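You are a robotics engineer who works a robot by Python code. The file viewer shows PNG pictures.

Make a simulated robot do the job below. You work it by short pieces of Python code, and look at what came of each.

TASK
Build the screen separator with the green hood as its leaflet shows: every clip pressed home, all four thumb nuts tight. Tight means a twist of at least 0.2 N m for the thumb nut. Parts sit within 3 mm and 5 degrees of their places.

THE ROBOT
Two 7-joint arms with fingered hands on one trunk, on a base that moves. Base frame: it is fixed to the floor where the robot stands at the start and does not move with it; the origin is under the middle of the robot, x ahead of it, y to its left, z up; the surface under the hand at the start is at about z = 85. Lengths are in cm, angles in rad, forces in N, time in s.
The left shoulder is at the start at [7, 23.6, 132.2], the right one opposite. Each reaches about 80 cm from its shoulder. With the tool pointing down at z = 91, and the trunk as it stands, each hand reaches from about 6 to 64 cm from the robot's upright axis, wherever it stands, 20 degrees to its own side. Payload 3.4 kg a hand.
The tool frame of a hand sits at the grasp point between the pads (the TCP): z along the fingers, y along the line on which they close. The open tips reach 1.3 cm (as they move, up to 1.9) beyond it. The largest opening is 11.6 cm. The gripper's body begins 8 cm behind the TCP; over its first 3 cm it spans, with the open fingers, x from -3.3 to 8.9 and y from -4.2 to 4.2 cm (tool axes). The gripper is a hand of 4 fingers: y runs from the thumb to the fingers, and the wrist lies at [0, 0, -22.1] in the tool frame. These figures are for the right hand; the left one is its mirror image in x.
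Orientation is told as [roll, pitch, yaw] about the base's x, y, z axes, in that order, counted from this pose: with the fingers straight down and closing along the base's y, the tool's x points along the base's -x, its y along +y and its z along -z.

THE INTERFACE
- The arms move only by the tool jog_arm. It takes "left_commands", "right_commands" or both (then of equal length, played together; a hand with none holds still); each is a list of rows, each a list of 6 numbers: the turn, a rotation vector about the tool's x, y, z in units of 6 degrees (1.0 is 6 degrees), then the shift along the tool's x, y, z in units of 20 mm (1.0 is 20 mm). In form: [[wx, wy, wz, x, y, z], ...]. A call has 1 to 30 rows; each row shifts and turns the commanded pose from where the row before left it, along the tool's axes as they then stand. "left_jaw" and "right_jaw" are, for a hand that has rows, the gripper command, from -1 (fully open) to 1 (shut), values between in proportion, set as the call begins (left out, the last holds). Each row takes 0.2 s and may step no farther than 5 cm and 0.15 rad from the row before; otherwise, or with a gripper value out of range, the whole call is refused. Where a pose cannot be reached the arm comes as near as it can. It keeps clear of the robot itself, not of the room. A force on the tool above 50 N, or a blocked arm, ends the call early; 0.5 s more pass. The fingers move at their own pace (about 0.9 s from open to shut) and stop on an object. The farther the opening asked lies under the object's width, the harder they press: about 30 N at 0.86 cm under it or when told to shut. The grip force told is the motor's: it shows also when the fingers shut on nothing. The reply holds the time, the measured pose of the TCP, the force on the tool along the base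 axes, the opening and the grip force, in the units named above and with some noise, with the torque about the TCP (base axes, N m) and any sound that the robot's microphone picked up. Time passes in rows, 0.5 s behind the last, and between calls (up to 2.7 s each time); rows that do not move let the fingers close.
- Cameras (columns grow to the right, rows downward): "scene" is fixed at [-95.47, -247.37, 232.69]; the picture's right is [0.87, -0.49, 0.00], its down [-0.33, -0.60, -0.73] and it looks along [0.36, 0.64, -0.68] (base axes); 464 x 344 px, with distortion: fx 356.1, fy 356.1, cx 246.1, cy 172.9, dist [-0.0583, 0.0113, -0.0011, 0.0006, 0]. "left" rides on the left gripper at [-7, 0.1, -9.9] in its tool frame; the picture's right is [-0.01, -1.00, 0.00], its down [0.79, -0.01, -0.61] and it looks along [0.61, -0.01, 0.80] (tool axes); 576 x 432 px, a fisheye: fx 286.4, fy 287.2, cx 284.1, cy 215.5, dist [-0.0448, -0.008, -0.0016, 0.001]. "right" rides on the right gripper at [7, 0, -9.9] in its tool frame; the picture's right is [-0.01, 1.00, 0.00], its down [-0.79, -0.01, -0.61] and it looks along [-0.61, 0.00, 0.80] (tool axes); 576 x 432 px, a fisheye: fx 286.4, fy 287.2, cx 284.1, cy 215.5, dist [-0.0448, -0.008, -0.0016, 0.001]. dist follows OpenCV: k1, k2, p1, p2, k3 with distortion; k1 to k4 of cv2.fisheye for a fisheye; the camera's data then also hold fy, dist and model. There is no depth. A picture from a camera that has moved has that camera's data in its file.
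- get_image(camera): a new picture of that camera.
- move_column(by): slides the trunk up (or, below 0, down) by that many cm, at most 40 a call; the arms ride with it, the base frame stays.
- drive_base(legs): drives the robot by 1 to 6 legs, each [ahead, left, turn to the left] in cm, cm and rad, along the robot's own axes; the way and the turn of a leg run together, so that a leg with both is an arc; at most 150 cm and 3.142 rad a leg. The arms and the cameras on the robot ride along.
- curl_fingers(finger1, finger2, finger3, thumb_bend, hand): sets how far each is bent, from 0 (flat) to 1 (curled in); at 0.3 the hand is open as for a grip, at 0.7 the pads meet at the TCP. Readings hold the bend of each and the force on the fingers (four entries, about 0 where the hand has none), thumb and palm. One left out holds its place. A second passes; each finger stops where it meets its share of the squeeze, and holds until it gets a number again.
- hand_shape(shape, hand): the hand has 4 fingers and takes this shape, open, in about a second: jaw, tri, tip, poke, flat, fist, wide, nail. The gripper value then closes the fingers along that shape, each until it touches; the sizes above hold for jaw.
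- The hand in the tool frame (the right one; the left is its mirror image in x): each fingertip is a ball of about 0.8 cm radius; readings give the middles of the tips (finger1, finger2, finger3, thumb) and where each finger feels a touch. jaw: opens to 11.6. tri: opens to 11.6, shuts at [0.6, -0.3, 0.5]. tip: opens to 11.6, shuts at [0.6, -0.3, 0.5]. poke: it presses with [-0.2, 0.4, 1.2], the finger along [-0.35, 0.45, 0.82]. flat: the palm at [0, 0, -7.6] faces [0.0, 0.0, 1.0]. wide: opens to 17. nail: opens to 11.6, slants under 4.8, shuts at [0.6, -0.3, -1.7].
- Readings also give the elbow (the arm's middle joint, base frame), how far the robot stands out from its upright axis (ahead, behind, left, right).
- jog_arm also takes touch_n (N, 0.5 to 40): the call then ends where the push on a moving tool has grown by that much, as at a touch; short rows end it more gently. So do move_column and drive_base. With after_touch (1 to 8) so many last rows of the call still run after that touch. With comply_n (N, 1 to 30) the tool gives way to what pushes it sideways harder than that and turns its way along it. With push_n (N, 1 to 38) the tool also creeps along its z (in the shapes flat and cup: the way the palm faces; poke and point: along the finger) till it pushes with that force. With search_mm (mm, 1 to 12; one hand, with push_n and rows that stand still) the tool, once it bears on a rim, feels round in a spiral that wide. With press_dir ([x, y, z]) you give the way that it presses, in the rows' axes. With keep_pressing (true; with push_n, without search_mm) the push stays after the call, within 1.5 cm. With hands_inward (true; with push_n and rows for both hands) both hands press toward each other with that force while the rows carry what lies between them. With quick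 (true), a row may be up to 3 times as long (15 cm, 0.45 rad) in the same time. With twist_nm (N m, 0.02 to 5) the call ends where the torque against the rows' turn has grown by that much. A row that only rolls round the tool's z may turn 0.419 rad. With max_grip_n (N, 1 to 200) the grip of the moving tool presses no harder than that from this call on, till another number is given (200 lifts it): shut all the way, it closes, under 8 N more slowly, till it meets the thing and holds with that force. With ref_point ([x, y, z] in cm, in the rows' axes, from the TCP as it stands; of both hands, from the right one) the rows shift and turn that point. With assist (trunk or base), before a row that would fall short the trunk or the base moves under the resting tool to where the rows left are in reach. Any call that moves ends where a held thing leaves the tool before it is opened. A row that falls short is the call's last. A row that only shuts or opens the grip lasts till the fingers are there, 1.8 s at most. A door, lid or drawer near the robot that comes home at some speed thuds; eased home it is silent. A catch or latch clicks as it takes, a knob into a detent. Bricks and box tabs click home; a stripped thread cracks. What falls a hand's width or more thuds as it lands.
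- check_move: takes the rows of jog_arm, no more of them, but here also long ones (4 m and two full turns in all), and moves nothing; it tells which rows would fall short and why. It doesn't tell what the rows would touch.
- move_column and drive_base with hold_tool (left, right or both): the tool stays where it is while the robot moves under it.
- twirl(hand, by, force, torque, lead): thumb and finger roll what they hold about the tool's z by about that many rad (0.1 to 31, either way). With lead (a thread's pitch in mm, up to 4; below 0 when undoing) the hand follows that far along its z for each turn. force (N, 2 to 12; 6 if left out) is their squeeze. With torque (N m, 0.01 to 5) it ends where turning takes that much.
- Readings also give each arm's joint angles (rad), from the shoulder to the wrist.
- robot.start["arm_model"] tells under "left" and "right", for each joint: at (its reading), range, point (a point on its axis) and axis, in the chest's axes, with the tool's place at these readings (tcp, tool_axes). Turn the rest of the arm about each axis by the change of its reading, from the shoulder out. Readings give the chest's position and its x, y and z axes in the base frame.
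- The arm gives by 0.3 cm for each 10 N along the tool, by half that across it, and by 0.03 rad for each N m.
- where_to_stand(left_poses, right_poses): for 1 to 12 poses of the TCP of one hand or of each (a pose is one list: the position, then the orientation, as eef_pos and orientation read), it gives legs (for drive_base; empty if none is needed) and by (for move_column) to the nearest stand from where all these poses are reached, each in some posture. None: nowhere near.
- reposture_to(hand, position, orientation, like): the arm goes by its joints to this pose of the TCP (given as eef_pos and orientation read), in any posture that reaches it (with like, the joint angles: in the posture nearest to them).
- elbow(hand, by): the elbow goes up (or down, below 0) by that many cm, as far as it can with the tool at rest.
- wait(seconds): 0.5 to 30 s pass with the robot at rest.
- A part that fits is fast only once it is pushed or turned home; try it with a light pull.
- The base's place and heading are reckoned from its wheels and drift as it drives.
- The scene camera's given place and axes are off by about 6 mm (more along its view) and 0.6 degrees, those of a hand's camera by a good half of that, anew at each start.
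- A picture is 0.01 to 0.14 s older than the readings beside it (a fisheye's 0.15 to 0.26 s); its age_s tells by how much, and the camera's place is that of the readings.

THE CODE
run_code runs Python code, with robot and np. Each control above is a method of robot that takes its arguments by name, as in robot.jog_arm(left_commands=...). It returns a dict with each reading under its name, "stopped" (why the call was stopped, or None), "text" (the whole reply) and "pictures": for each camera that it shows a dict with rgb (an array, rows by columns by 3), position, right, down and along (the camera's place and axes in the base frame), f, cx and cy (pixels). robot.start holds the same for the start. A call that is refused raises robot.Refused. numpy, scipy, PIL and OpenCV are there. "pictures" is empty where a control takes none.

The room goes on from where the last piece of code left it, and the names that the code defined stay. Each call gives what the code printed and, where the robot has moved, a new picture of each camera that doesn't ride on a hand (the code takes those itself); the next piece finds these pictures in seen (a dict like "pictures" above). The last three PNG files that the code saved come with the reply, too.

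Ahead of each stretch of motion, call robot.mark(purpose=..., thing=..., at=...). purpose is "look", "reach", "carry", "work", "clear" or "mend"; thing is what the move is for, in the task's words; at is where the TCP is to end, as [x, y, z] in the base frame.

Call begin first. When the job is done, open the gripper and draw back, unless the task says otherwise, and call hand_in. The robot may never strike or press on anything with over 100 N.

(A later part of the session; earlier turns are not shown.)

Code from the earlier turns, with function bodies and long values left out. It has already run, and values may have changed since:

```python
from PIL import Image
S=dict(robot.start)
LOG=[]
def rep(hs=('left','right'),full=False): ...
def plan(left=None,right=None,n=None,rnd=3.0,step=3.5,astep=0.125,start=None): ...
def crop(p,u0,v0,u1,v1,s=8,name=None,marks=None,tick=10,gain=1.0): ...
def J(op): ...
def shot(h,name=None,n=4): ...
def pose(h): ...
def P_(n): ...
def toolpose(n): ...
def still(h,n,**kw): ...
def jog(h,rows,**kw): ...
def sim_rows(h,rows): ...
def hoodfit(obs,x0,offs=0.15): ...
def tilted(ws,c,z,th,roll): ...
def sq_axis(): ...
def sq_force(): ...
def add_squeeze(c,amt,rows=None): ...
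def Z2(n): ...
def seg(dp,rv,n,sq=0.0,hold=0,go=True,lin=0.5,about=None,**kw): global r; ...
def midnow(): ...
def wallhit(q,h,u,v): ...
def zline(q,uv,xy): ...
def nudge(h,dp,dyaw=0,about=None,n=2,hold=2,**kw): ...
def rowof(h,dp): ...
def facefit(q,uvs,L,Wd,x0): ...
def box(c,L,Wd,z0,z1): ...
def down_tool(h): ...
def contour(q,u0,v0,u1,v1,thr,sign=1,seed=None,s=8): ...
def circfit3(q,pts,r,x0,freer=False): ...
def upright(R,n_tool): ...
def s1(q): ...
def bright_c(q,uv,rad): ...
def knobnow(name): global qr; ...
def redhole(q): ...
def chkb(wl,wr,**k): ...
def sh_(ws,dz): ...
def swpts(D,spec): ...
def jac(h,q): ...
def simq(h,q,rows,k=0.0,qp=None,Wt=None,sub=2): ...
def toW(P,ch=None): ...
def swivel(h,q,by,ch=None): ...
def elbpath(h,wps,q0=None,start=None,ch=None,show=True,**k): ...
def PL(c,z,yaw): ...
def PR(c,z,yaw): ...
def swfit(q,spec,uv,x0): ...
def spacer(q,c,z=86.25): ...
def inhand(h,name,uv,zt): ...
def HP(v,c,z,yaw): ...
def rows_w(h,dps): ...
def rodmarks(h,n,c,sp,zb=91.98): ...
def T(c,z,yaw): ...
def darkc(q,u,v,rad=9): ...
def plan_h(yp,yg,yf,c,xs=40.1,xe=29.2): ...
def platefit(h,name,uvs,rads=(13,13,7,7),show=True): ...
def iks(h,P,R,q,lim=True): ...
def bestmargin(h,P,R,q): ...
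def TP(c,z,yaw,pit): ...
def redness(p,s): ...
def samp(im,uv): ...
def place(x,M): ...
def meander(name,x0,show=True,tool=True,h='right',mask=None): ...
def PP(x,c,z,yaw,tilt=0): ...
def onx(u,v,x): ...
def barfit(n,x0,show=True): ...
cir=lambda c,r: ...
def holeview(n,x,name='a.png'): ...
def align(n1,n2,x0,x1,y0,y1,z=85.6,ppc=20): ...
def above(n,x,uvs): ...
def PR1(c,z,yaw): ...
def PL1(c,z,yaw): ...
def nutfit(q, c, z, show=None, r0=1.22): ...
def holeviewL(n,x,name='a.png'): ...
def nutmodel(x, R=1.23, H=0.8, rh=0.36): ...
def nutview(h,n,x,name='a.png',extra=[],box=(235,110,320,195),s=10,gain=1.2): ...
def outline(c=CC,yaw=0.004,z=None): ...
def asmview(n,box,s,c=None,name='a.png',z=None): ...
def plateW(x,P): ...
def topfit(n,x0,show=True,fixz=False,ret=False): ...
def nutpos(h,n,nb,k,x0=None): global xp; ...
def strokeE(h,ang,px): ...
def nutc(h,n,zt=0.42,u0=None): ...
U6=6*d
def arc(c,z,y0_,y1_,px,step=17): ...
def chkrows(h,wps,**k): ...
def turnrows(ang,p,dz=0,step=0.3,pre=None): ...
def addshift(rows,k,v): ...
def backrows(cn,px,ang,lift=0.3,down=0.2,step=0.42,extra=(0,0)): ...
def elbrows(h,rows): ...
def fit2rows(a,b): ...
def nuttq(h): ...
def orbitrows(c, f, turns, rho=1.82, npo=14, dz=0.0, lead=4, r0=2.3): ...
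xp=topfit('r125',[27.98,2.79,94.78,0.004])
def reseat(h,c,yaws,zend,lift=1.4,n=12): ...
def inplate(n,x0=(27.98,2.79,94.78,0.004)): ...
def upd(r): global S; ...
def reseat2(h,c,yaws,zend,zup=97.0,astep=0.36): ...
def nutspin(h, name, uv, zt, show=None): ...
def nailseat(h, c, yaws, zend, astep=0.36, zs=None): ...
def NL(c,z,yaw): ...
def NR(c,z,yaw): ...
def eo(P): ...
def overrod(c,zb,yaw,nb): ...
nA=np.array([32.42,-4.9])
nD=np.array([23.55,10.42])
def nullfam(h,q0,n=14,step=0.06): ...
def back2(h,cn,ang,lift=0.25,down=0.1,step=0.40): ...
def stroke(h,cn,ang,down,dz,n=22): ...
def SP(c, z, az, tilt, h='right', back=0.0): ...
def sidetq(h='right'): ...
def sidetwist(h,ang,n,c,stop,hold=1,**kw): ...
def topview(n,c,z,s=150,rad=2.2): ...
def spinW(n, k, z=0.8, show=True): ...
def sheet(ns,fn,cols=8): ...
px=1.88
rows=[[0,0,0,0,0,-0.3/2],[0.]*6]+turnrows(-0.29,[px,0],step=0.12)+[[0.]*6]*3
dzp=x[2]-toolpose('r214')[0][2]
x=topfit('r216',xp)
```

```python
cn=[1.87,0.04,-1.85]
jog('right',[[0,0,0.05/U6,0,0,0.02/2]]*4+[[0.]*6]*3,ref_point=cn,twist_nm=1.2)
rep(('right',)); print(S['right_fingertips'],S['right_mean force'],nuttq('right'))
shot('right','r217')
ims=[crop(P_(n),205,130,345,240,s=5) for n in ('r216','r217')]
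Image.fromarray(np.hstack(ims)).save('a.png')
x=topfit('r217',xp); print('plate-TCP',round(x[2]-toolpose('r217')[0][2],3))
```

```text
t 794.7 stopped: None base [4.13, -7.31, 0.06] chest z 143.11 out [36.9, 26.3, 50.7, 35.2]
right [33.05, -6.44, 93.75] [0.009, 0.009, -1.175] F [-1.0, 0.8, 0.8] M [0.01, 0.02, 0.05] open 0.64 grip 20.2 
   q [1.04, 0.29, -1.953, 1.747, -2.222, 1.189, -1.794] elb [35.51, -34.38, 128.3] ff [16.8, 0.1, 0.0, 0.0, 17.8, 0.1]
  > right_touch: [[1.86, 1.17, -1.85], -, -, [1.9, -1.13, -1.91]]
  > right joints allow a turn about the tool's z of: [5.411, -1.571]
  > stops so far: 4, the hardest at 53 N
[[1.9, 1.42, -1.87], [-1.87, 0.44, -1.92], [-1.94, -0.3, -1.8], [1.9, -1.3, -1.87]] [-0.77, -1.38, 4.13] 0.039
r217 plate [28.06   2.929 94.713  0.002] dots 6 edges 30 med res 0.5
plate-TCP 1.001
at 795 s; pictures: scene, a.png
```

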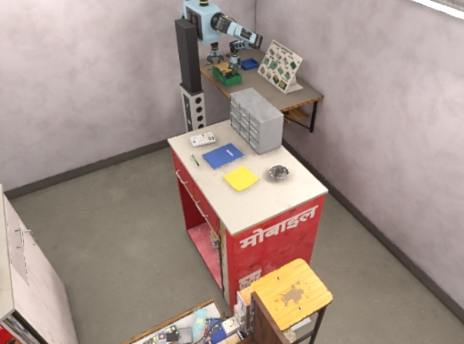

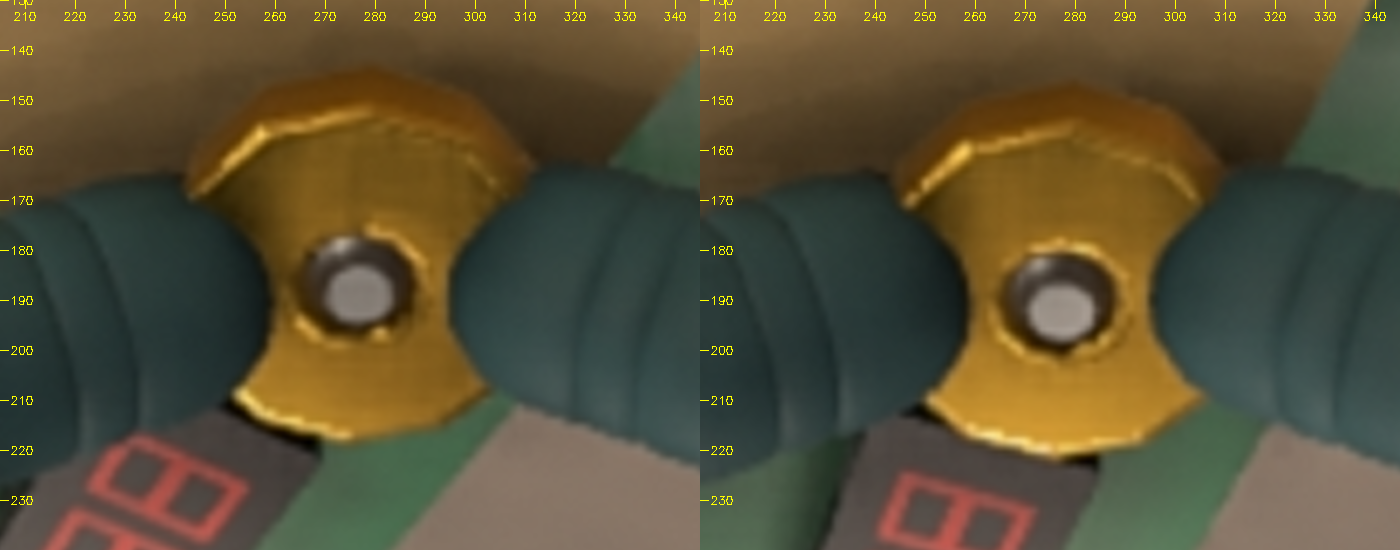

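```python
jog('right',[[0,0,0.0625/U6,0,0,-0.025/2]]*4+[[0.]*6]*2,ref_point=cn,twist_nm=1.0)
rep(('right',)); print(S['right_fingertips'],S['right_mean force'],nuttq('right'))
still('right',1); print(S['right_force'],S['right_moment'],nuttq('right'))
shot('right','r218')
ims=[crop(P_(n),205,130,345,240,s=5) for n in ('r217','r218')]
Image.fromarray(np.hstack(ims)).save('a.png')
x=topfit('r218',xp); print('plate-TCP',round(x[2]-toolpose('r218')[0][2],3))
```

```text
t 796.2 stopped: None base [4.13, -7.31, 0.06] chest z 143.1 out [36.3, 26.3, 50.7, 35.5]
right [32.72, -6.63, 93.8] [0.012, 0.007, -1.416] F [-2.4, 0.6, 0.6] M [0.0, -0.02, 0.1] open 0.64 grip 20.1 
   q [0.998, 0.309, -1.916, 1.761, -2.26, 1.223, -1.56] elb [34.96, -34.8, 127.58] ff [15.3, 0.1, 0.0, 0.0, 18.7, 0.1]
  > right_touch: [[1.87, 1.16, -1.97], -, -, [1.89, -1.13, -1.88]]
  > right joints allow a turn about the tool's z of: [5.061, -1.745]
  > stops so far: 4, the hardest at 53 N
[[1.89, 1.27, -1.96], [-1.87, 0.44, -1.92], [-1.9, -0.36, -1.8], [1.9, -1.3, -1.87]] [-2.63, -0.28, 2.84] 0.058
[-2.7, -0.3, 5.6] [0.02, -0.1, 0.39] 0.34
r218 plate [28.014  2.792 94.704  0.001] dots 10 edges 26 med res 0.14
plate-TCP 0.934
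at 797 s; pictures: scene, a.png
```

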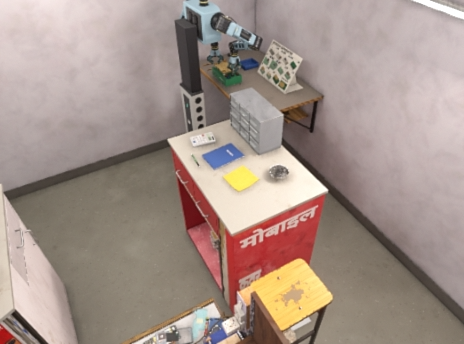

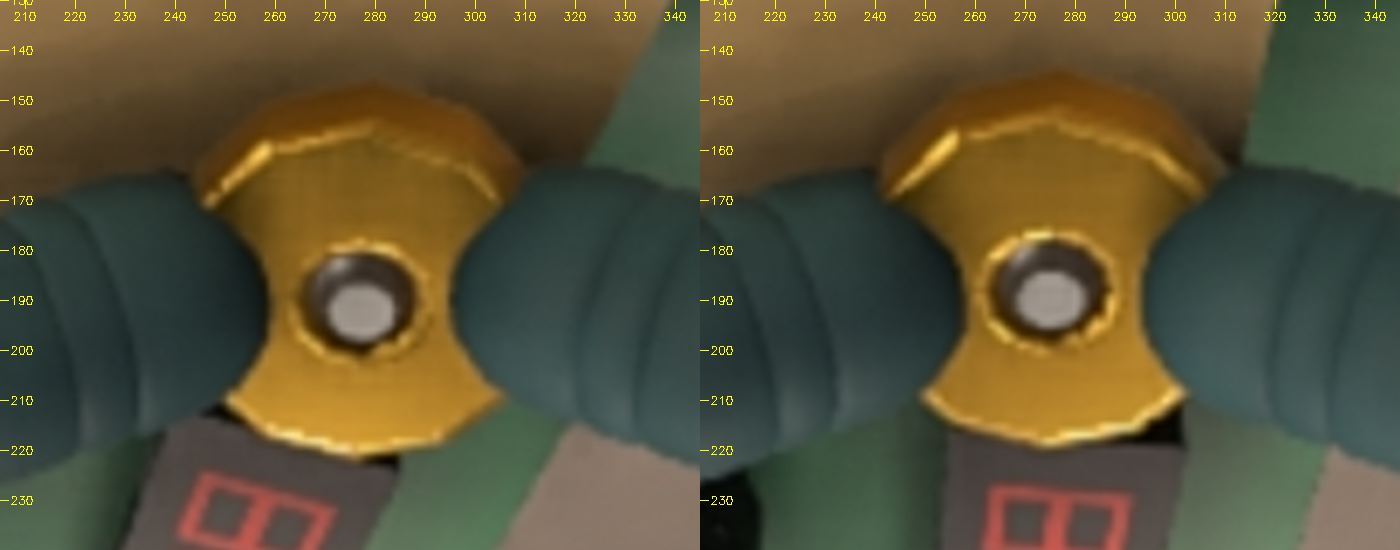

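```python
def tqs(h,n=8):
    v=[];F=[]
    for i in range(n):
        upd(robot.wait(seconds=0.5)); v.append(nuttq(h)); F.append(S[h+'_force'])
    print('tq',v,'mean %.3f'%np.mean(v),'F',np.mean(F,0).round(1),'sd',np.std(F,0).round(1),'grip',S[h+'_gripper_force'],S[h+'_finger forces']); return np.mean(v)
tqs('right',8)
shot('right','r219')
ims=[crop(P_(n),205,130,345,240,s=5) for n in ('r218','r219')]
Image.fromarray(np.hstack(ims)).save('a.png'); print(S['right_touch'],S['right_fingertips'])
```

```text
tq [np.float64(0.257), np.float64(0.077), np.float64(0.125), np.float64(0.025), np.float64(0.362), np.float64(0.311), np.float64(0.252), np.float64(0.045)] mean 0.182 F [-2.3 -0.2  3.6] sd [0.5 0.6 2.3] grip 20.2 [15.5, 0.0, 0.1, 0.1, 18.1, 0.0]
[[1.74, 1.2, -1.91], None, None, [1.85, -1.18, -1.98]] [[1.89, 1.27, -1.96], [-1.87, 0.44, -1.92], [-1.83, -0.44, -1.69], [1.9, -1.3, -1.87]]
at 801 s; pictures: scene, a.png
```

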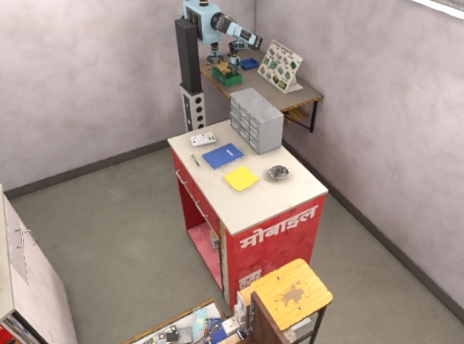

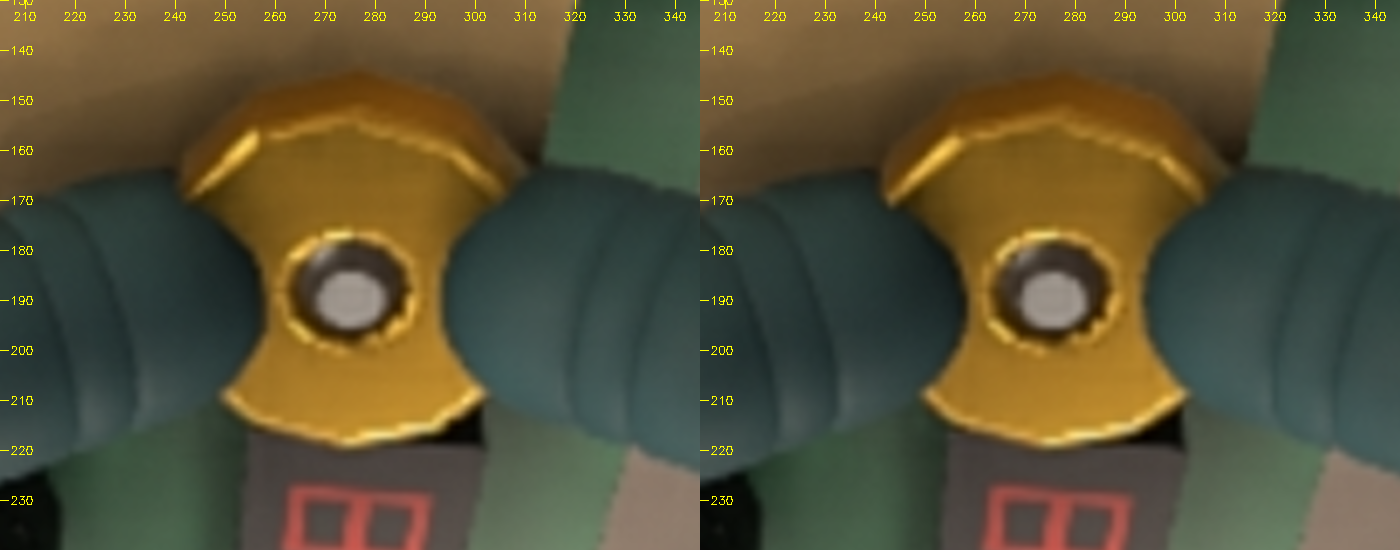

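```python
cn=[1.87,0.0,-1.9]
jog('right',[[0,0,0.0625/U6,0,0,0.0]]*4+[[0.]*6]*1,ref_point=cn,twist_nm=1.2)
rep(('right',)); print(S['right_fingertips'],nuttq('right'))
tqs('right',7)
shot('right','r220')
ims=[crop(P_(n),205,130,345,240,s=5) for n in ('r219','r220')]
Image.fromarray(np.hstack(ims)).save('a.png')
x=topfit('r220',xp); print('plate-TCP',round(x[2]-toolpose('r220')[0][2],3)); print(S['right_touch'],S['right_fingertips'])
```

```text
t 802.9 stopped: None base [4.13, -7.31, 0.06] chest z 143.11 out [35.6, 26.3, 50.7, 35.7]
right [32.28, -6.72, 93.66] [0.009, 0.009, -1.662] F [-3.3, 1.9, 9.7] M [0.2, 0.15, 1.18] open 0.65 grip 20.6 
   q [0.951, 0.321, -1.876, 1.772, -2.297, 1.257, -1.326] elb [34.09, -35.16, 127.14] ff [19.0, 0.1, 0.1, 0.0, 16.5, 0.0]
  > right_touch: [[1.86, 1.33, -1.83], -, -, [1.83, -1.09, -1.91]]
  > right joints allow a turn about the tool's z of: [4.887, -2.094]
  > stops so far: 4, the hardest at 53 N
[[1.93, 1.39, -1.85], [-1.87, 0.44, -1.92], [-1.87, -0.32, -1.77], [1.83, -1.25, -1.9]] 1.116
tq [np.float64(0.06), np.float64(0.185), np.float64(0.171), np.float64(-0.019), np.float64(0.123), np.float64(0.23), np.float64(0.182)] mean 0.133 F [-0.8 -1.   4.9] sd [0.5 1.2 3.1] grip 19.6 [16.8, 0.0, 0.1, 0.0, 16.2, 0.0]
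r220 plate [28.055  2.782 94.685  0.005] dots 19 edges 17 med res 0.12
plate-TCP 0.958
[[1.83, 1.28, -1.94], None, None, [1.93, -1.04, -1.92]] [[1.93, 1.39, -1.85], [-1.86, 0.39, -1.76], [-1.91, -0.38, -1.65], [1.85, -1.28, -1.87]]
at 807 s; pictures: scene, a.png
```

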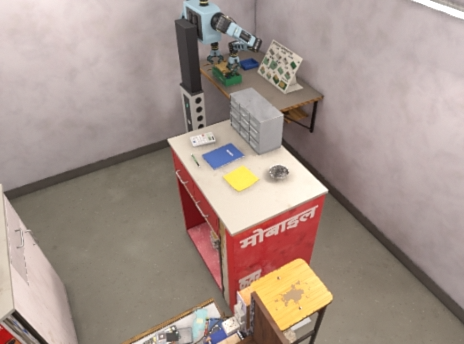

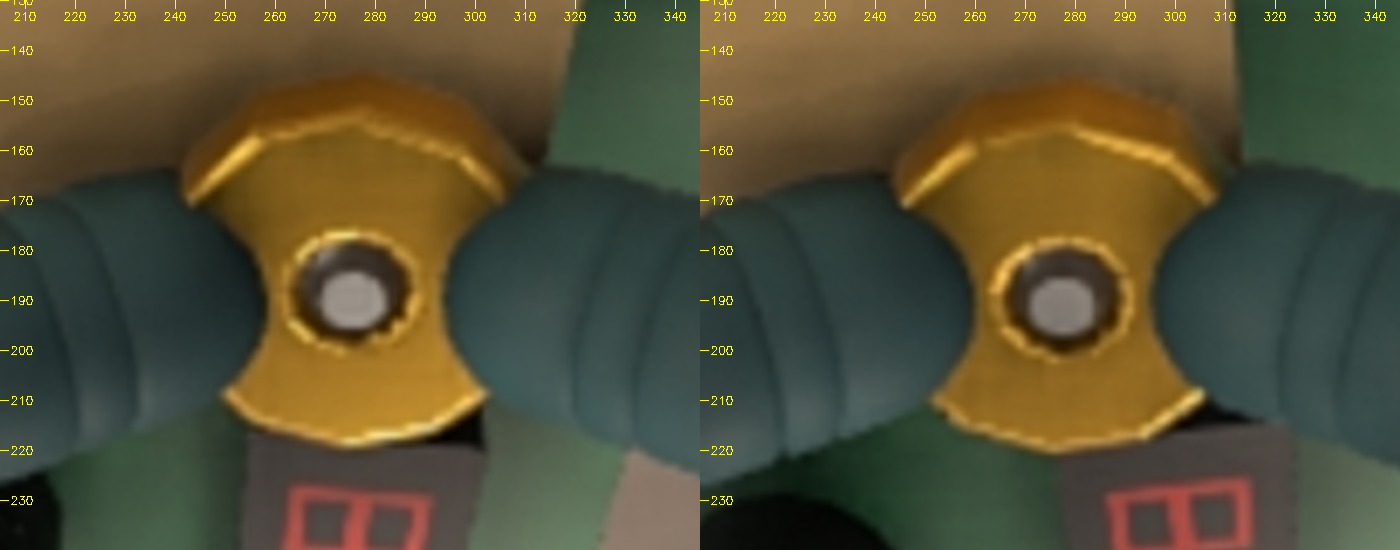

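```python
jog('right',[[0,0,0,0,0,-0.1/2]]*2)
rep(('right',)); print(S['right_fingertips'],nuttq('right'))
tqs('right',4)
shot('right','r221')
ims=[crop(P_(n),205,130,345,240,s=5) for n in ('r220','r221')]
Image.fromarray(np.hstack(ims)).save('a.png')
x=topfit('r221',xp); print('plate-TCP',round(x[2]-toolpose('r221')[0][2],3)); print(S['right_touch'],S['right_fingertips'])
```

```text
t 807.2 stopped: None base [4.13, -7.31, 0.06] chest z 143.09 out [35.7, 26.3, 50.8, 35.8]
right [32.33, -6.84, 93.91] [0.005, 0.008, -1.674] F [-1.1, 1.2, -2.4] M [-0.04, -0.03, 0.02] open 0.57 grip 20.0 
   q [0.949, 0.325, -1.874, 1.778, -2.295, 1.262, -1.316] elb [34.09, -35.49, 127.07] ff [16.2, 0.0, 0.0, 0.0, 16.9, 0.0]
  > right_touch: [[1.81, 1.16, -1.82], -, -, [1.81, -1.11, -1.88]]
  > right joints allow a turn about the tool's z of: [4.887, -2.094]
  > stops so far: 4, the hardest at 53 N
[[1.93, 1.39, -1.85], [-1.92, 0.24, -1.84], [-1.91, -0.3, -1.82], [1.85, -1.28, -1.87]] -0.003
tq [np.float64(0.012), np.float64(-0.007), np.float64(0.015), np.float64(0.04)] mean 0.015 F [ 0.   1.8 -3.3] sd [0.2 0.  0.3] grip 20.1 [16.2, 0.0, 0.1, 0.0, 16.7, 0.0]
r221 plate [28.129  2.75  94.706  0.004] dots 19 edges 17 med res 0.06
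plate-TCP 0.867
[[1.78, 1.16, -1.79], None, None, [1.85, -1.06, -1.86]] [[1.87, 1.41, -1.8], [-1.92, 0.24, -1.84], [-1.91, -0.3, -1.82], [1.85, -1.28, -1.87]]
at 809 s; pictures: scene, a.png
```

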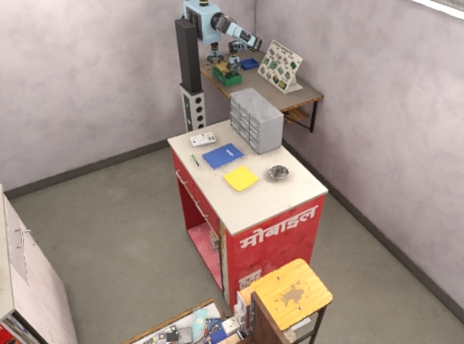

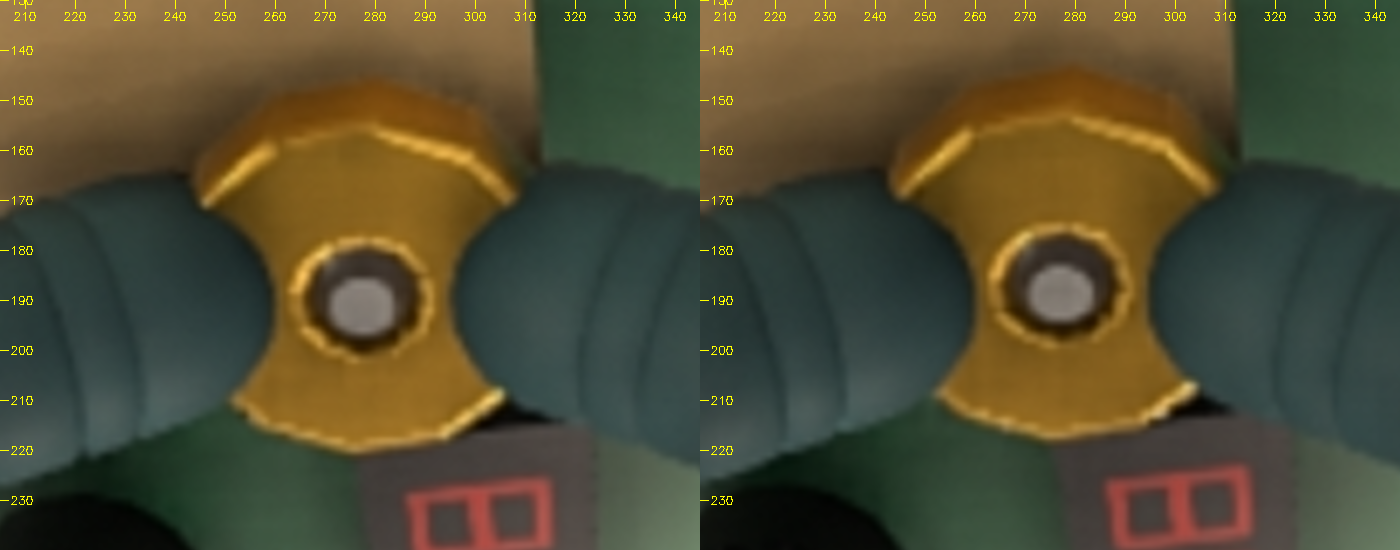

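```python
jog('right',[[0,0,0.05/U6,0,0,0.02/2]]*2+[[0.]*6],ref_point=cn,twist_nm=0.5)
rep(('right',)); print(S['right_fingertips'],nuttq('right'))
tqs('right',2)
shot('right','r222')
ims=[crop(P_(n),205,130,345,240,s=5) for n in ('r221','r222')]
Image.fromarray(np.hstack(ims)).save('a.png')
x=topfit('r222',xp); print('plate-TCP',round(x[2]-toolpose('r222')[0][2],3)); print(S['right_touch'],S['right_fingertips'])
```

```text
t 810.2 stopped: None base [4.13, -7.31, 0.06] chest z 143.1 out [35.5, 26.3, 50.8, 35.7]
right [32.12, -6.76, 93.93] [0.004, 0.005, -1.769] F [0.0, 0.9, -2.1] M [-0.08, 0.02, 0.16] open 0.56 grip 20.1 
   q [0.932, 0.326, -1.859, 1.78, -2.309, 1.279, -1.223] elb [33.69, -35.69, 126.54] ff [17.9, 0.0, 0.0, 0.1, 17.5, 0.0]
  > right_touch: [[1.8, 1.21, -1.77], -, -, [1.87, -1.12, -1.85]]
  > right joints allow a turn about the tool's z of: [4.712, -2.094]
  > stops so far: 4, the hardest at 53 N
[[1.87, 1.41, -1.8], [-1.92, 0.24, -1.84], [-1.91, -0.3, -1.82], [1.85, -1.28, -1.87]] 0.157
tq [np.float64(0.157), np.float64(0.149)] mean 0.153 F [ 1.5  1.4 -2.5] sd [0.4 0.  0.6] grip 19.8 [18.2, 0.0, 0.0, 0.0, 17.1, 0.0]
r222 plate [28.09   2.87  94.772  0.004] dots 22 edges 18 med res 0.08
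plate-TCP 0.877
[[1.81, 1.22, -1.77], None, None, [1.9, -1.1, -1.92]] [[1.87, 1.41, -1.8], [-1.92, 0.24, -1.84], [-1.91, -0.3, -1.82], [1.85, -1.28, -1.87]]
at 811 s; pictures: scene, a.png
```

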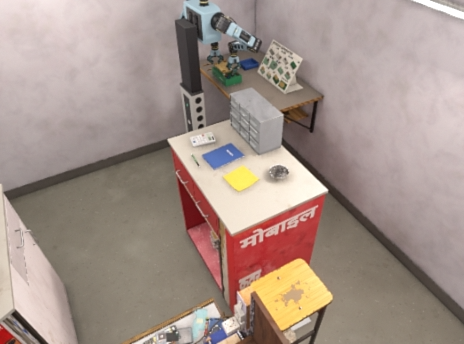

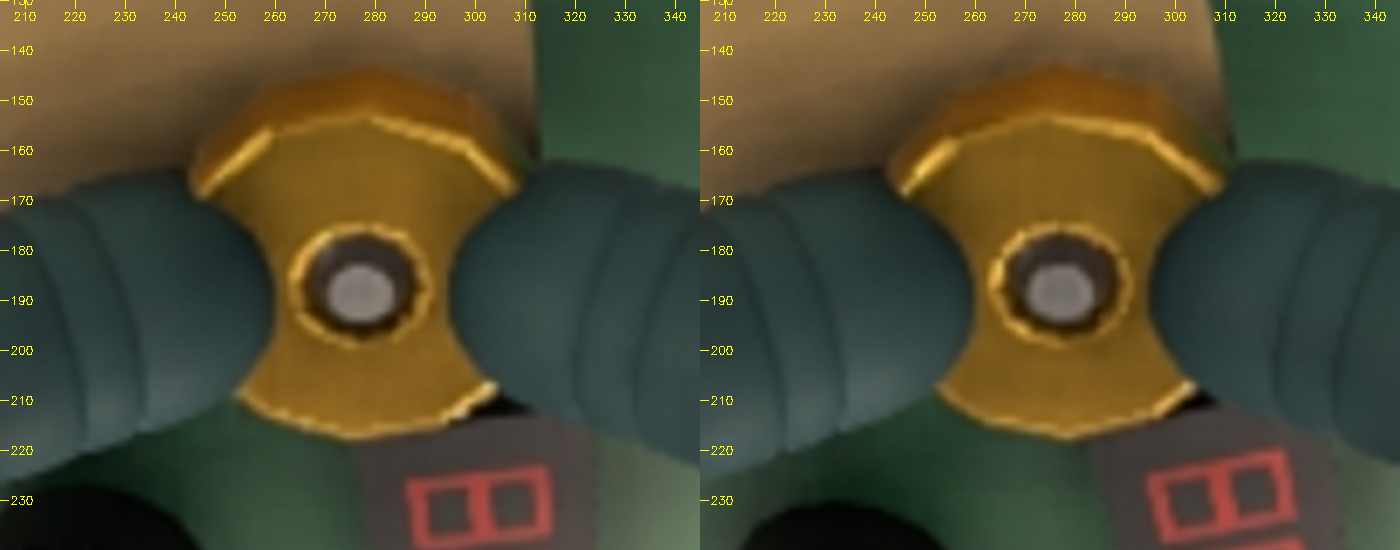

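```python
jog('right',[[0,0,0.04/U6,0,0,0.025/2]]*2+[[0.]*6],ref_point=cn,twist_nm=0.4)
rep(('right',)); print(S['right_fingertips'],nuttq('right'))
tqs('right',2)
shot('right','r223')
ims=[crop(P_(n),205,130,345,240,s=5) for n in ('r222','r223')]
Image.fromarray(np.hstack(ims)).save('a.png')
x=topfit('r223',xp); print('plate-TCP',round(x[2]-toolpose('r223')[0][2],3)); print(S['right_touch'],S['right_fingertips'])
```

```text
t 811.9 stopped: None base [4.13, -7.31, 0.06] chest z 143.1 out [35.4, 26.3, 50.8, 35.8]
right [31.9, -6.78, 93.72] [0.008, 0.002, -1.841] F [-1.6, 1.6, -1.1] M [-0.06, 0.03, 0.3] open 0.56 grip 20.3 
   q [0.918, 0.33, -1.847, 1.784, -2.32, 1.29, -1.157] elb [33.62, -35.68, 126.22] ff [18.8, 0.0, 0.0, 0.1, 20.3, 0.1]
  > right_touch: [[1.81, 1.2, -1.81], -, -, [1.87, -1.15, -1.81]]
  > right joints allow a turn about the tool's z of: [4.712, -2.269]
  > stops so far: 4, the hardest at 53 N
[[1.87, 1.41, -1.8], [-1.92, 0.24, -1.84], [-1.91, -0.3, -1.82], [1.9, -1.3, -1.84]] 0.264
tq [np.float64(0.259), np.float64(0.185)] mean 0.222 F [-1.5  2.2 -1.7] sd [0.4 0.  0. ] grip 20.3 [18.7, 0.1, 0.1, 0.0, 20.4, 0.0]
r223 plate [28.031  2.776 94.654  0.005] dots 24 edges 19 med res 0.07
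plate-TCP 0.848
[[1.83, 1.24, -1.81], None, None, [1.95, -1.21, -1.81]] [[1.87, 1.41, -1.8], [-1.92, 0.24, -1.84], [-1.91, -0.3, -1.82], [1.9, -1.3, -1.84]]
at 813 s; pictures: scene, a.png
```

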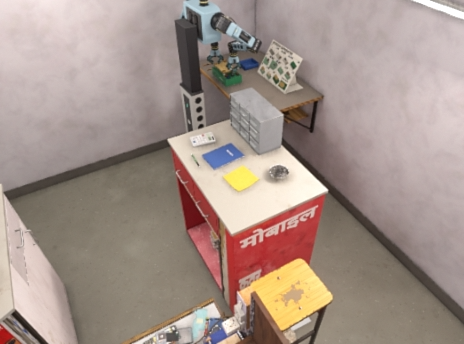

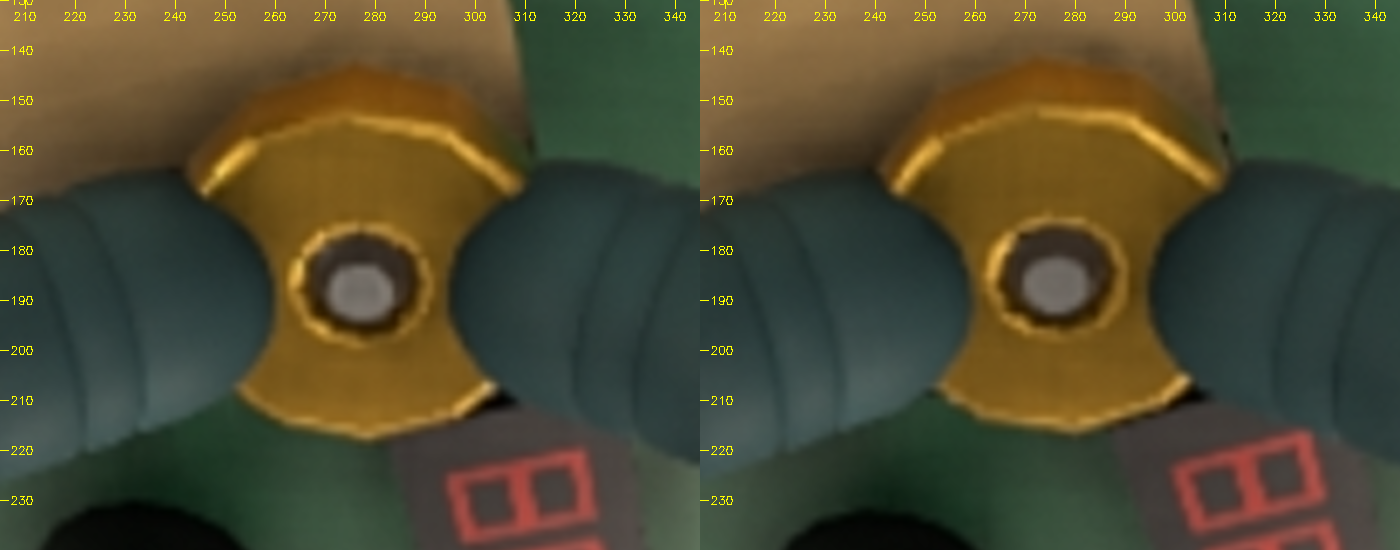

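```python
print(nA,nD,[k for k in ('nB','nC') if k in globals()])
p,R=pose('right')
w=[T((p[0],p[1]),96.8,-105),T((26,-13),98,-75)]
rr=[[0.]*6]*2+plan(right=w,rnd=1.0,step=2.0)['right_commands']; print(len(rr), np.round(rr,2))
```

```text
[32.42 -4.9 ] [23.55 10.42] ['nB', 'nC']
10 [[ 0.    0.    0.    0.    0.    0.  ]
 [ 0.    0.    0.    0.    0.    0.  ]
 [ 0.02 -0.01 -0.03  0.    0.   -0.48]
 [ 0.04 -0.03 -0.05 -0.02 -0.01 -0.84]
 [ 0.01 -0.   -0.82 -0.6  -0.32 -0.28]
 [ 0.    0.   -1.   -0.72 -0.47 -0.12]
 [ 0.    0.   -1.   -0.66 -0.54 -0.12]
 [ 0.    0.   -1.   -0.6  -0.61 -0.12]
 [ 0.    0.   -0.8  -0.43 -0.53 -0.1 ]
 [ 0.    0.   -0.4  -0.19 -0.28 -0.05]]
at 813 s; pictures: none, as the robot has not moved
```

```python
robot.mark(purpose='clear',thing='thumb nut',at=[26,-13,98])
ll=[[0,0,0,0,-0.03/2,0.03/2]]+[[0.]*6]*(len(rr)-1)
upd(robot.jog_arm(left_commands=ll,right_commands=[[float(x) for x in r_] for r_ in rr],right_jaw=J(3.3),left_jaw=1,max_grip_n=12))
rep(); print(S['left_fingertips'],nuttq('left'))
shot('left','l158'); shot('right','r224'); crop(P_('l158'),170,110,390,270,s=5,name='a.png')
x=topfit('l158',xp); print('plate-TCP',round(x[2]-toolpose('l158')[0][2],3))
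Image.fromarray(np.hstack([P_('r224')['rgb'],P_('l158')['rgb']])).save('b.png')
```

```text
t 816.3 stopped: None base [4.13, -7.31, 0.06] chest z 143.05 out [35.6, 26.3, 50.7, 41.8]
left [24.52, 12.21, 93.93] [0.001, -0.005, -2.014] F [0.3, 0.3, -0.4] M [0.04, -0.01, 0.02] open 0.81 grip 12.1 
   q [-0.162, 0.88, -0.869, 2.213, 0.384, -1.396, 0.541] elb [7.44, 35.78, 124.06] ff [8.7, 0.0, 0.0, 0.0, 8.7, 0.0]
right [25.9, -12.75, 98.02] [0.002, 0.004, -1.319] F [-0.5, 0.1, 0.0] M [-0.01, -0.03, -0.02] open 3.21 grip 0.1 
   q [1.054, 0.524, -2.021, 2.18, -2.374, 1.318, -1.463] elb [34.23, -40.86, 129.65] ff [0.0, 0.1, 0.0, 0.1, 0.1, 0.0]
  > left_touch: [[-1.89, 1.1, -1.76], -, -, [-1.96, -1.18, -1.88]]
  > left joints allow a turn about the tool's z of: [4.363, -3.491]
  > right joints allow a turn about the tool's z of: [5.061, -2.094]
  > stops so far: 4, the hardest at 53 N
[[-1.92, 1.38, -1.83], [1.86, 0.43, -1.78], [1.87, -0.39, -1.76], [-1.86, -1.45, -1.88]] 0.017
l158 plate [28.061  2.828 94.671  0.005] dots 33 edges 27 med res 0.1
plate-TCP 0.759
at 816 s; pictures: scene, a.png, b.png
```

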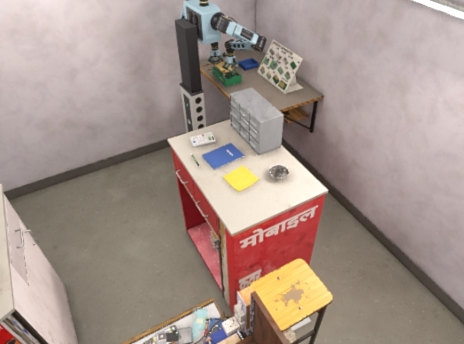

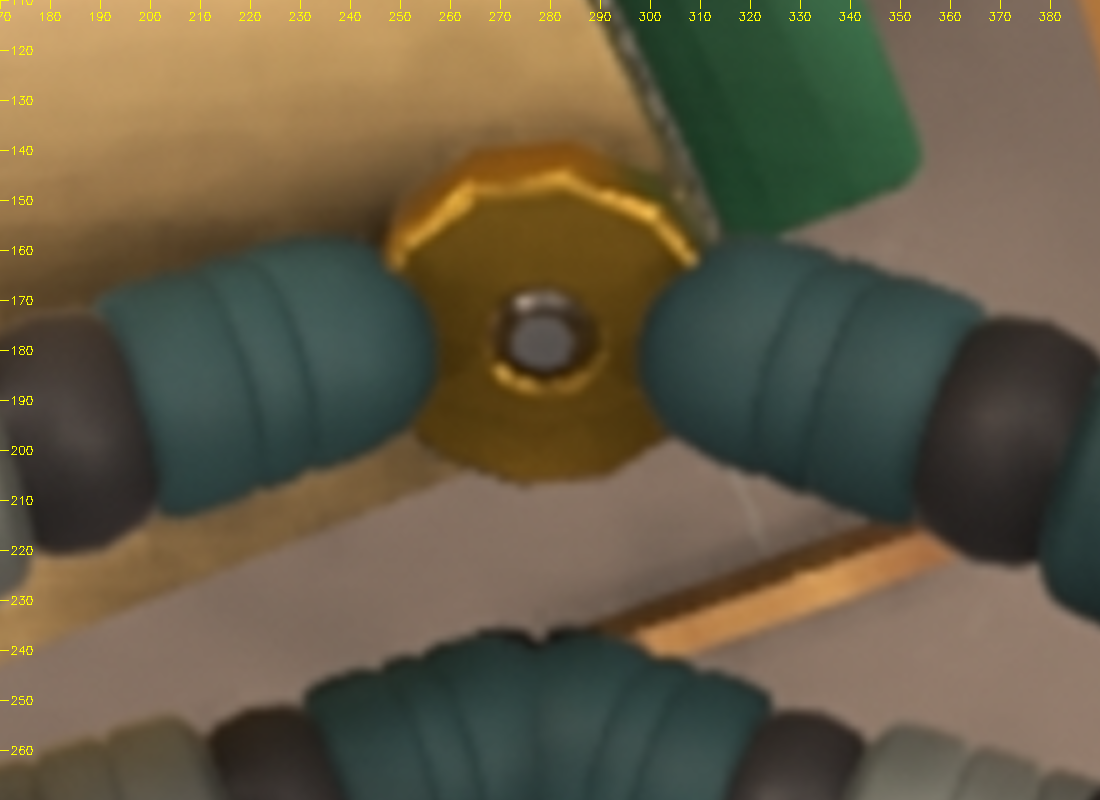

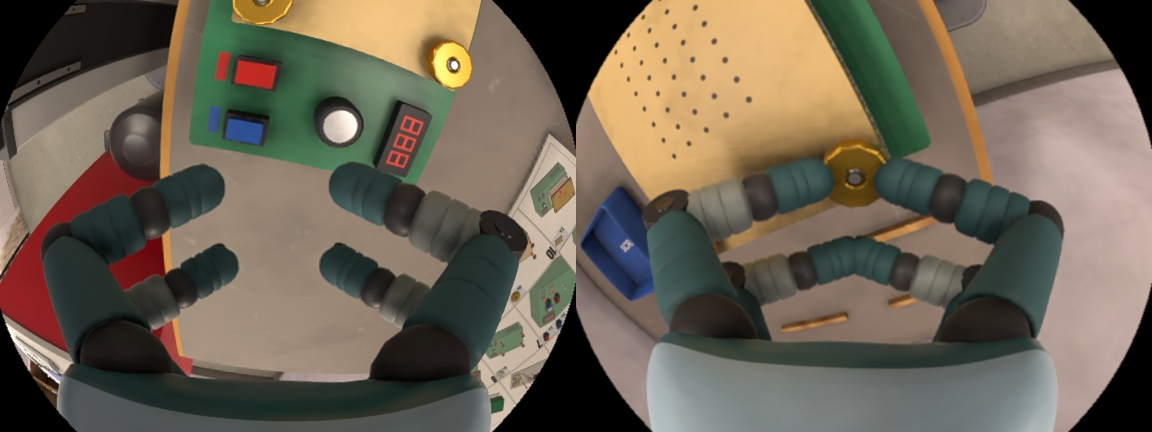

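```python
rows=turnrows(2.9,[-1.91,-0.04],dz=0.03,step=0.2)+[[0.]*6]*2
my=elbrows('left',rows); print(len(rows))
if my<=37.3:
    robot.mark(purpose='work',thing='thumb nut',at=[23.9,8.6,93.9])
    jog('left',rows,twist_nm=0.16,quick=True)
    rep(('left',)); print(S['left_fingertips'],nuttq('left'))
    shot('left','l159'); crop(P_('l159'),170,110,390,270,s=5,name='a.png')
    x=topfit('l159',xp); print('plate-TCP',round(x[2]-toolpose('l159')[0][2],3))
```

```text
elbow max y 37.0 end [ 16.8  37.  125.9] [ 0.46  0.91 -1.59  2.21  0.46 -1.32 -1.94]
18
t 820.3 stopped: stopped in row 18 (left hand): the torque grew by the amount asked; the commanded pose is now the measured one base [4.13, -7.31, 0.06] chest z 143.05 out [35.6, 26.3, 49.5, 41.9]
left [23.24, 8.53, 94.09] [-0.001, 0.002, 1.387] F [-2.3, 1.2, 0.8] M [0.02, -0.04, 0.17] open 0.81 grip 12.5 
   q [0.452, 0.902, -1.576, 2.21, 0.461, -1.332, -1.927] elb [16.92, 36.58, 126.17] ff [10.9, 0.0, 0.1, 0.0, 10.9, 0.1]
  > left_touch: [[-1.91, 1.08, -1.74], -, -, [-1.81, -1.26, -1.57]]
  > left joints allow a turn about the tool's z of: [1.745, -5.934]
  > stops so far: 4, the hardest at 53 N
  > stopped in row 18 (left hand): the torque grew by the amount asked; the commanded pose is now the measured one
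[[-1.92, 1.38, -1.83], [1.86, 0.43, -1.78], [1.87, -0.39, -1.76], [-1.86, -1.45, -1.88]] 0.124
l159 plate [28.152  3.036 94.757  0.022] dots 5 edges 32 med res 0.13
plate-TCP 0.74
at 820 s; pictures: scene, a.png
```

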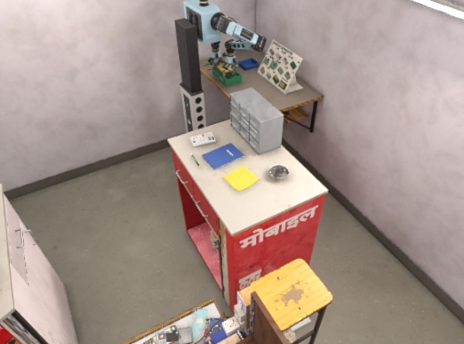

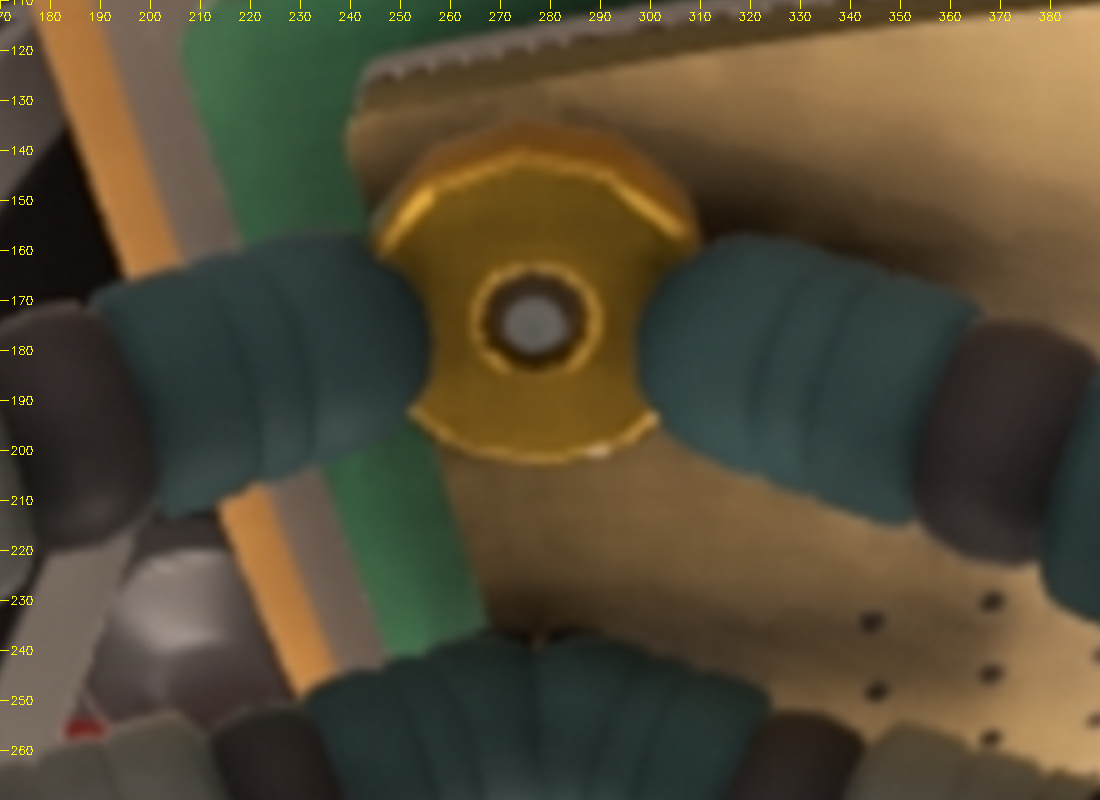

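```python
cD=inhand('left','l159',(277.3,173.7),-0.74-0.84); print(cD.round(2), inhand('left','l158',(278.7,177.3),-0.76-0.88).round(2), inhand('left','l124',(275.5,177.5),-0.87-0.83).round(2))
rows=back2('left',cD,4.137,lift=0.25,down=0.30); my=elbrows('left',rows); print(len(rows))
if my<=37.3:
    robot.mark(purpose='reach',thing='thumb nut',at=[22.2,11.7,93.9])
    jog('left',rows,left_jaw=J(2.9),quick=True,max_grip_n=10)
    rep(('left',)); print(S['left_fingertips'],S['left_mean force'])
    shot('left','l160'); crop(P_('l160'),170,110,390,270,s=5,name='a.png')
    x=topfit('l160',xp); print('plate-TCP',round(x[2]-toolpose('l160')[0][2],3))
```

```text
[-1.97 -0.03 -1.58] [-1.86 -0.08 -1.64] [-1.89  0.03 -1.7 ]
  elbow max y 36.9 end [  0.1  32.3 122.5] [-0.5   0.69 -0.6   2.26  0.19 -1.45  1.59]
18
t 824.7 stopped: None base [4.13, -7.31, 0.06] chest z 143.18 out [35.6, 26.3, 46.6, 41.9]
left [22.3, 11.76, 93.97] [-0.006, -0.001, -0.763] F [-0.2, -0.2, 0.0] M [0.0, 0.01, 0.0] open 2.91 grip 0.1 
   q [-0.504, 0.661, -0.567, 2.25, 0.201, -1.461, 1.553] elb [-0.24, 31.78, 122.3] ff [0.1, 0.0, 0.0, 0.0, 0.0, 0.1]
  > left joints allow a turn about the tool's z of: [5.76, -2.094]
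  > stops so far: 4, the hardest at 53 N
[[-1.97, 2.28, -1.67], [1.96, 2.18, -1.64], [1.92, -2.21, -1.72], [-1.89, -2.33, -1.64]] [0.55, 0.09, -0.31]
l160 plate [28.038  2.893 94.711  0.008] dots 5 edges 39 med res 0.2
plate-TCP 0.8
at 825 s; pictures: scene, a.png
```

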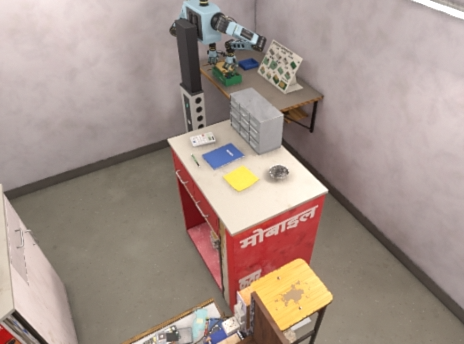

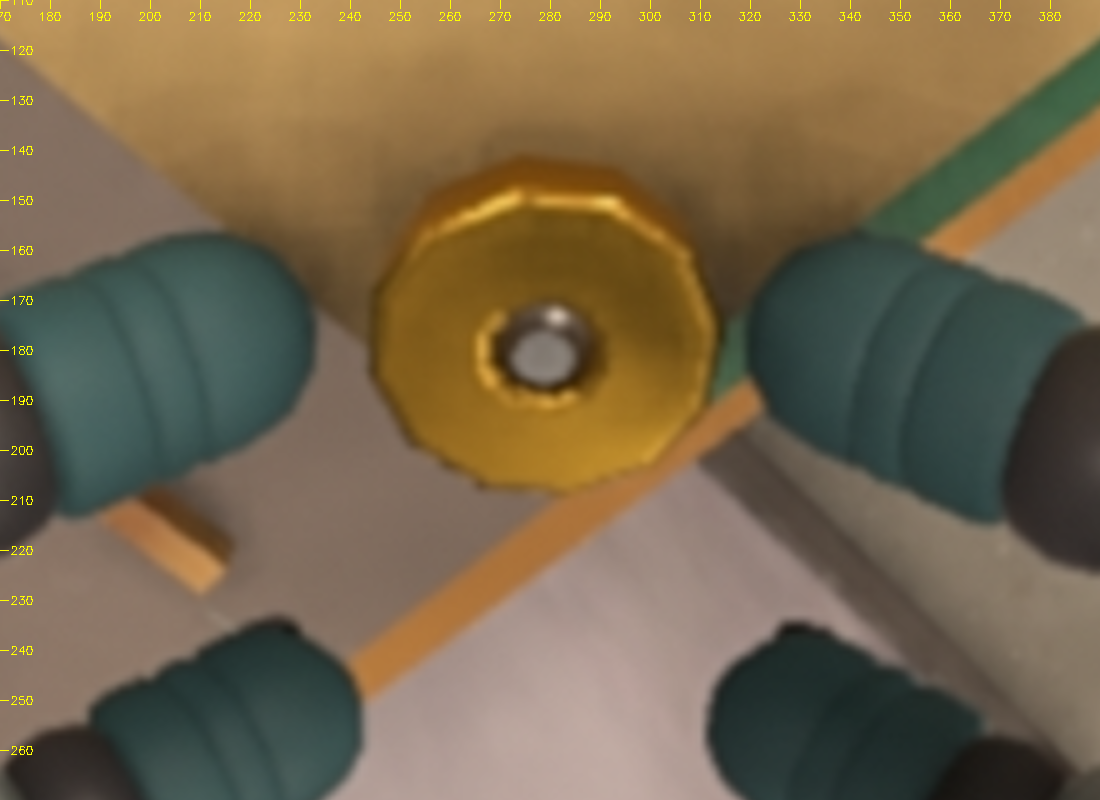

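```python
cD=inhand('left','l160',(278.8,180.3),-1.64); print(cD.round(2))
jog('left',[[0,0,0,(cD[0]+1.88)/2*0.85,(cD[1]+0.02)/2*0.8,0]]+[[0.]*6]*3)
shot('left','l161'); crop(P_('l161'),170,110,390,270,s=5,name='a.png')
x=topfit('l161',xp); print('plate-TCP',round(x[2]-toolpose('l161')[0][2],3)); rep(('left',))
```

```text
[-1.74 -0.08 -1.64]
l161 plate [28.073  2.811 94.72   0.01 ] dots 4 edges 40 med res 0.17
plate-TCP 0.807
t 825.7 stopped: None base [4.13, -7.31, 0.06] chest z 143.18 out [35.6, 26.3, 46.7, 41.9]
left [22.25, 11.67, 93.84] [-0.004, -0.001, -0.763] F [-0.7, 0.4, -0.3] M [0.02, 0.02, 0.0] open 2.91 grip 0.1 
   q [-0.51, 0.663, -0.569, 2.251, 0.195, -1.457, 1.555] elb [-0.19, 31.71, 122.29] ff [0.1, 0.0, 0.0, 0.0, 0.0, 0.1]
  > left joints allow a turn about the tool's z of: [5.76, -2.094]
  > stops so far: 4, the hardest at 53 N
at 826 s; pictures: scene, a.png
```

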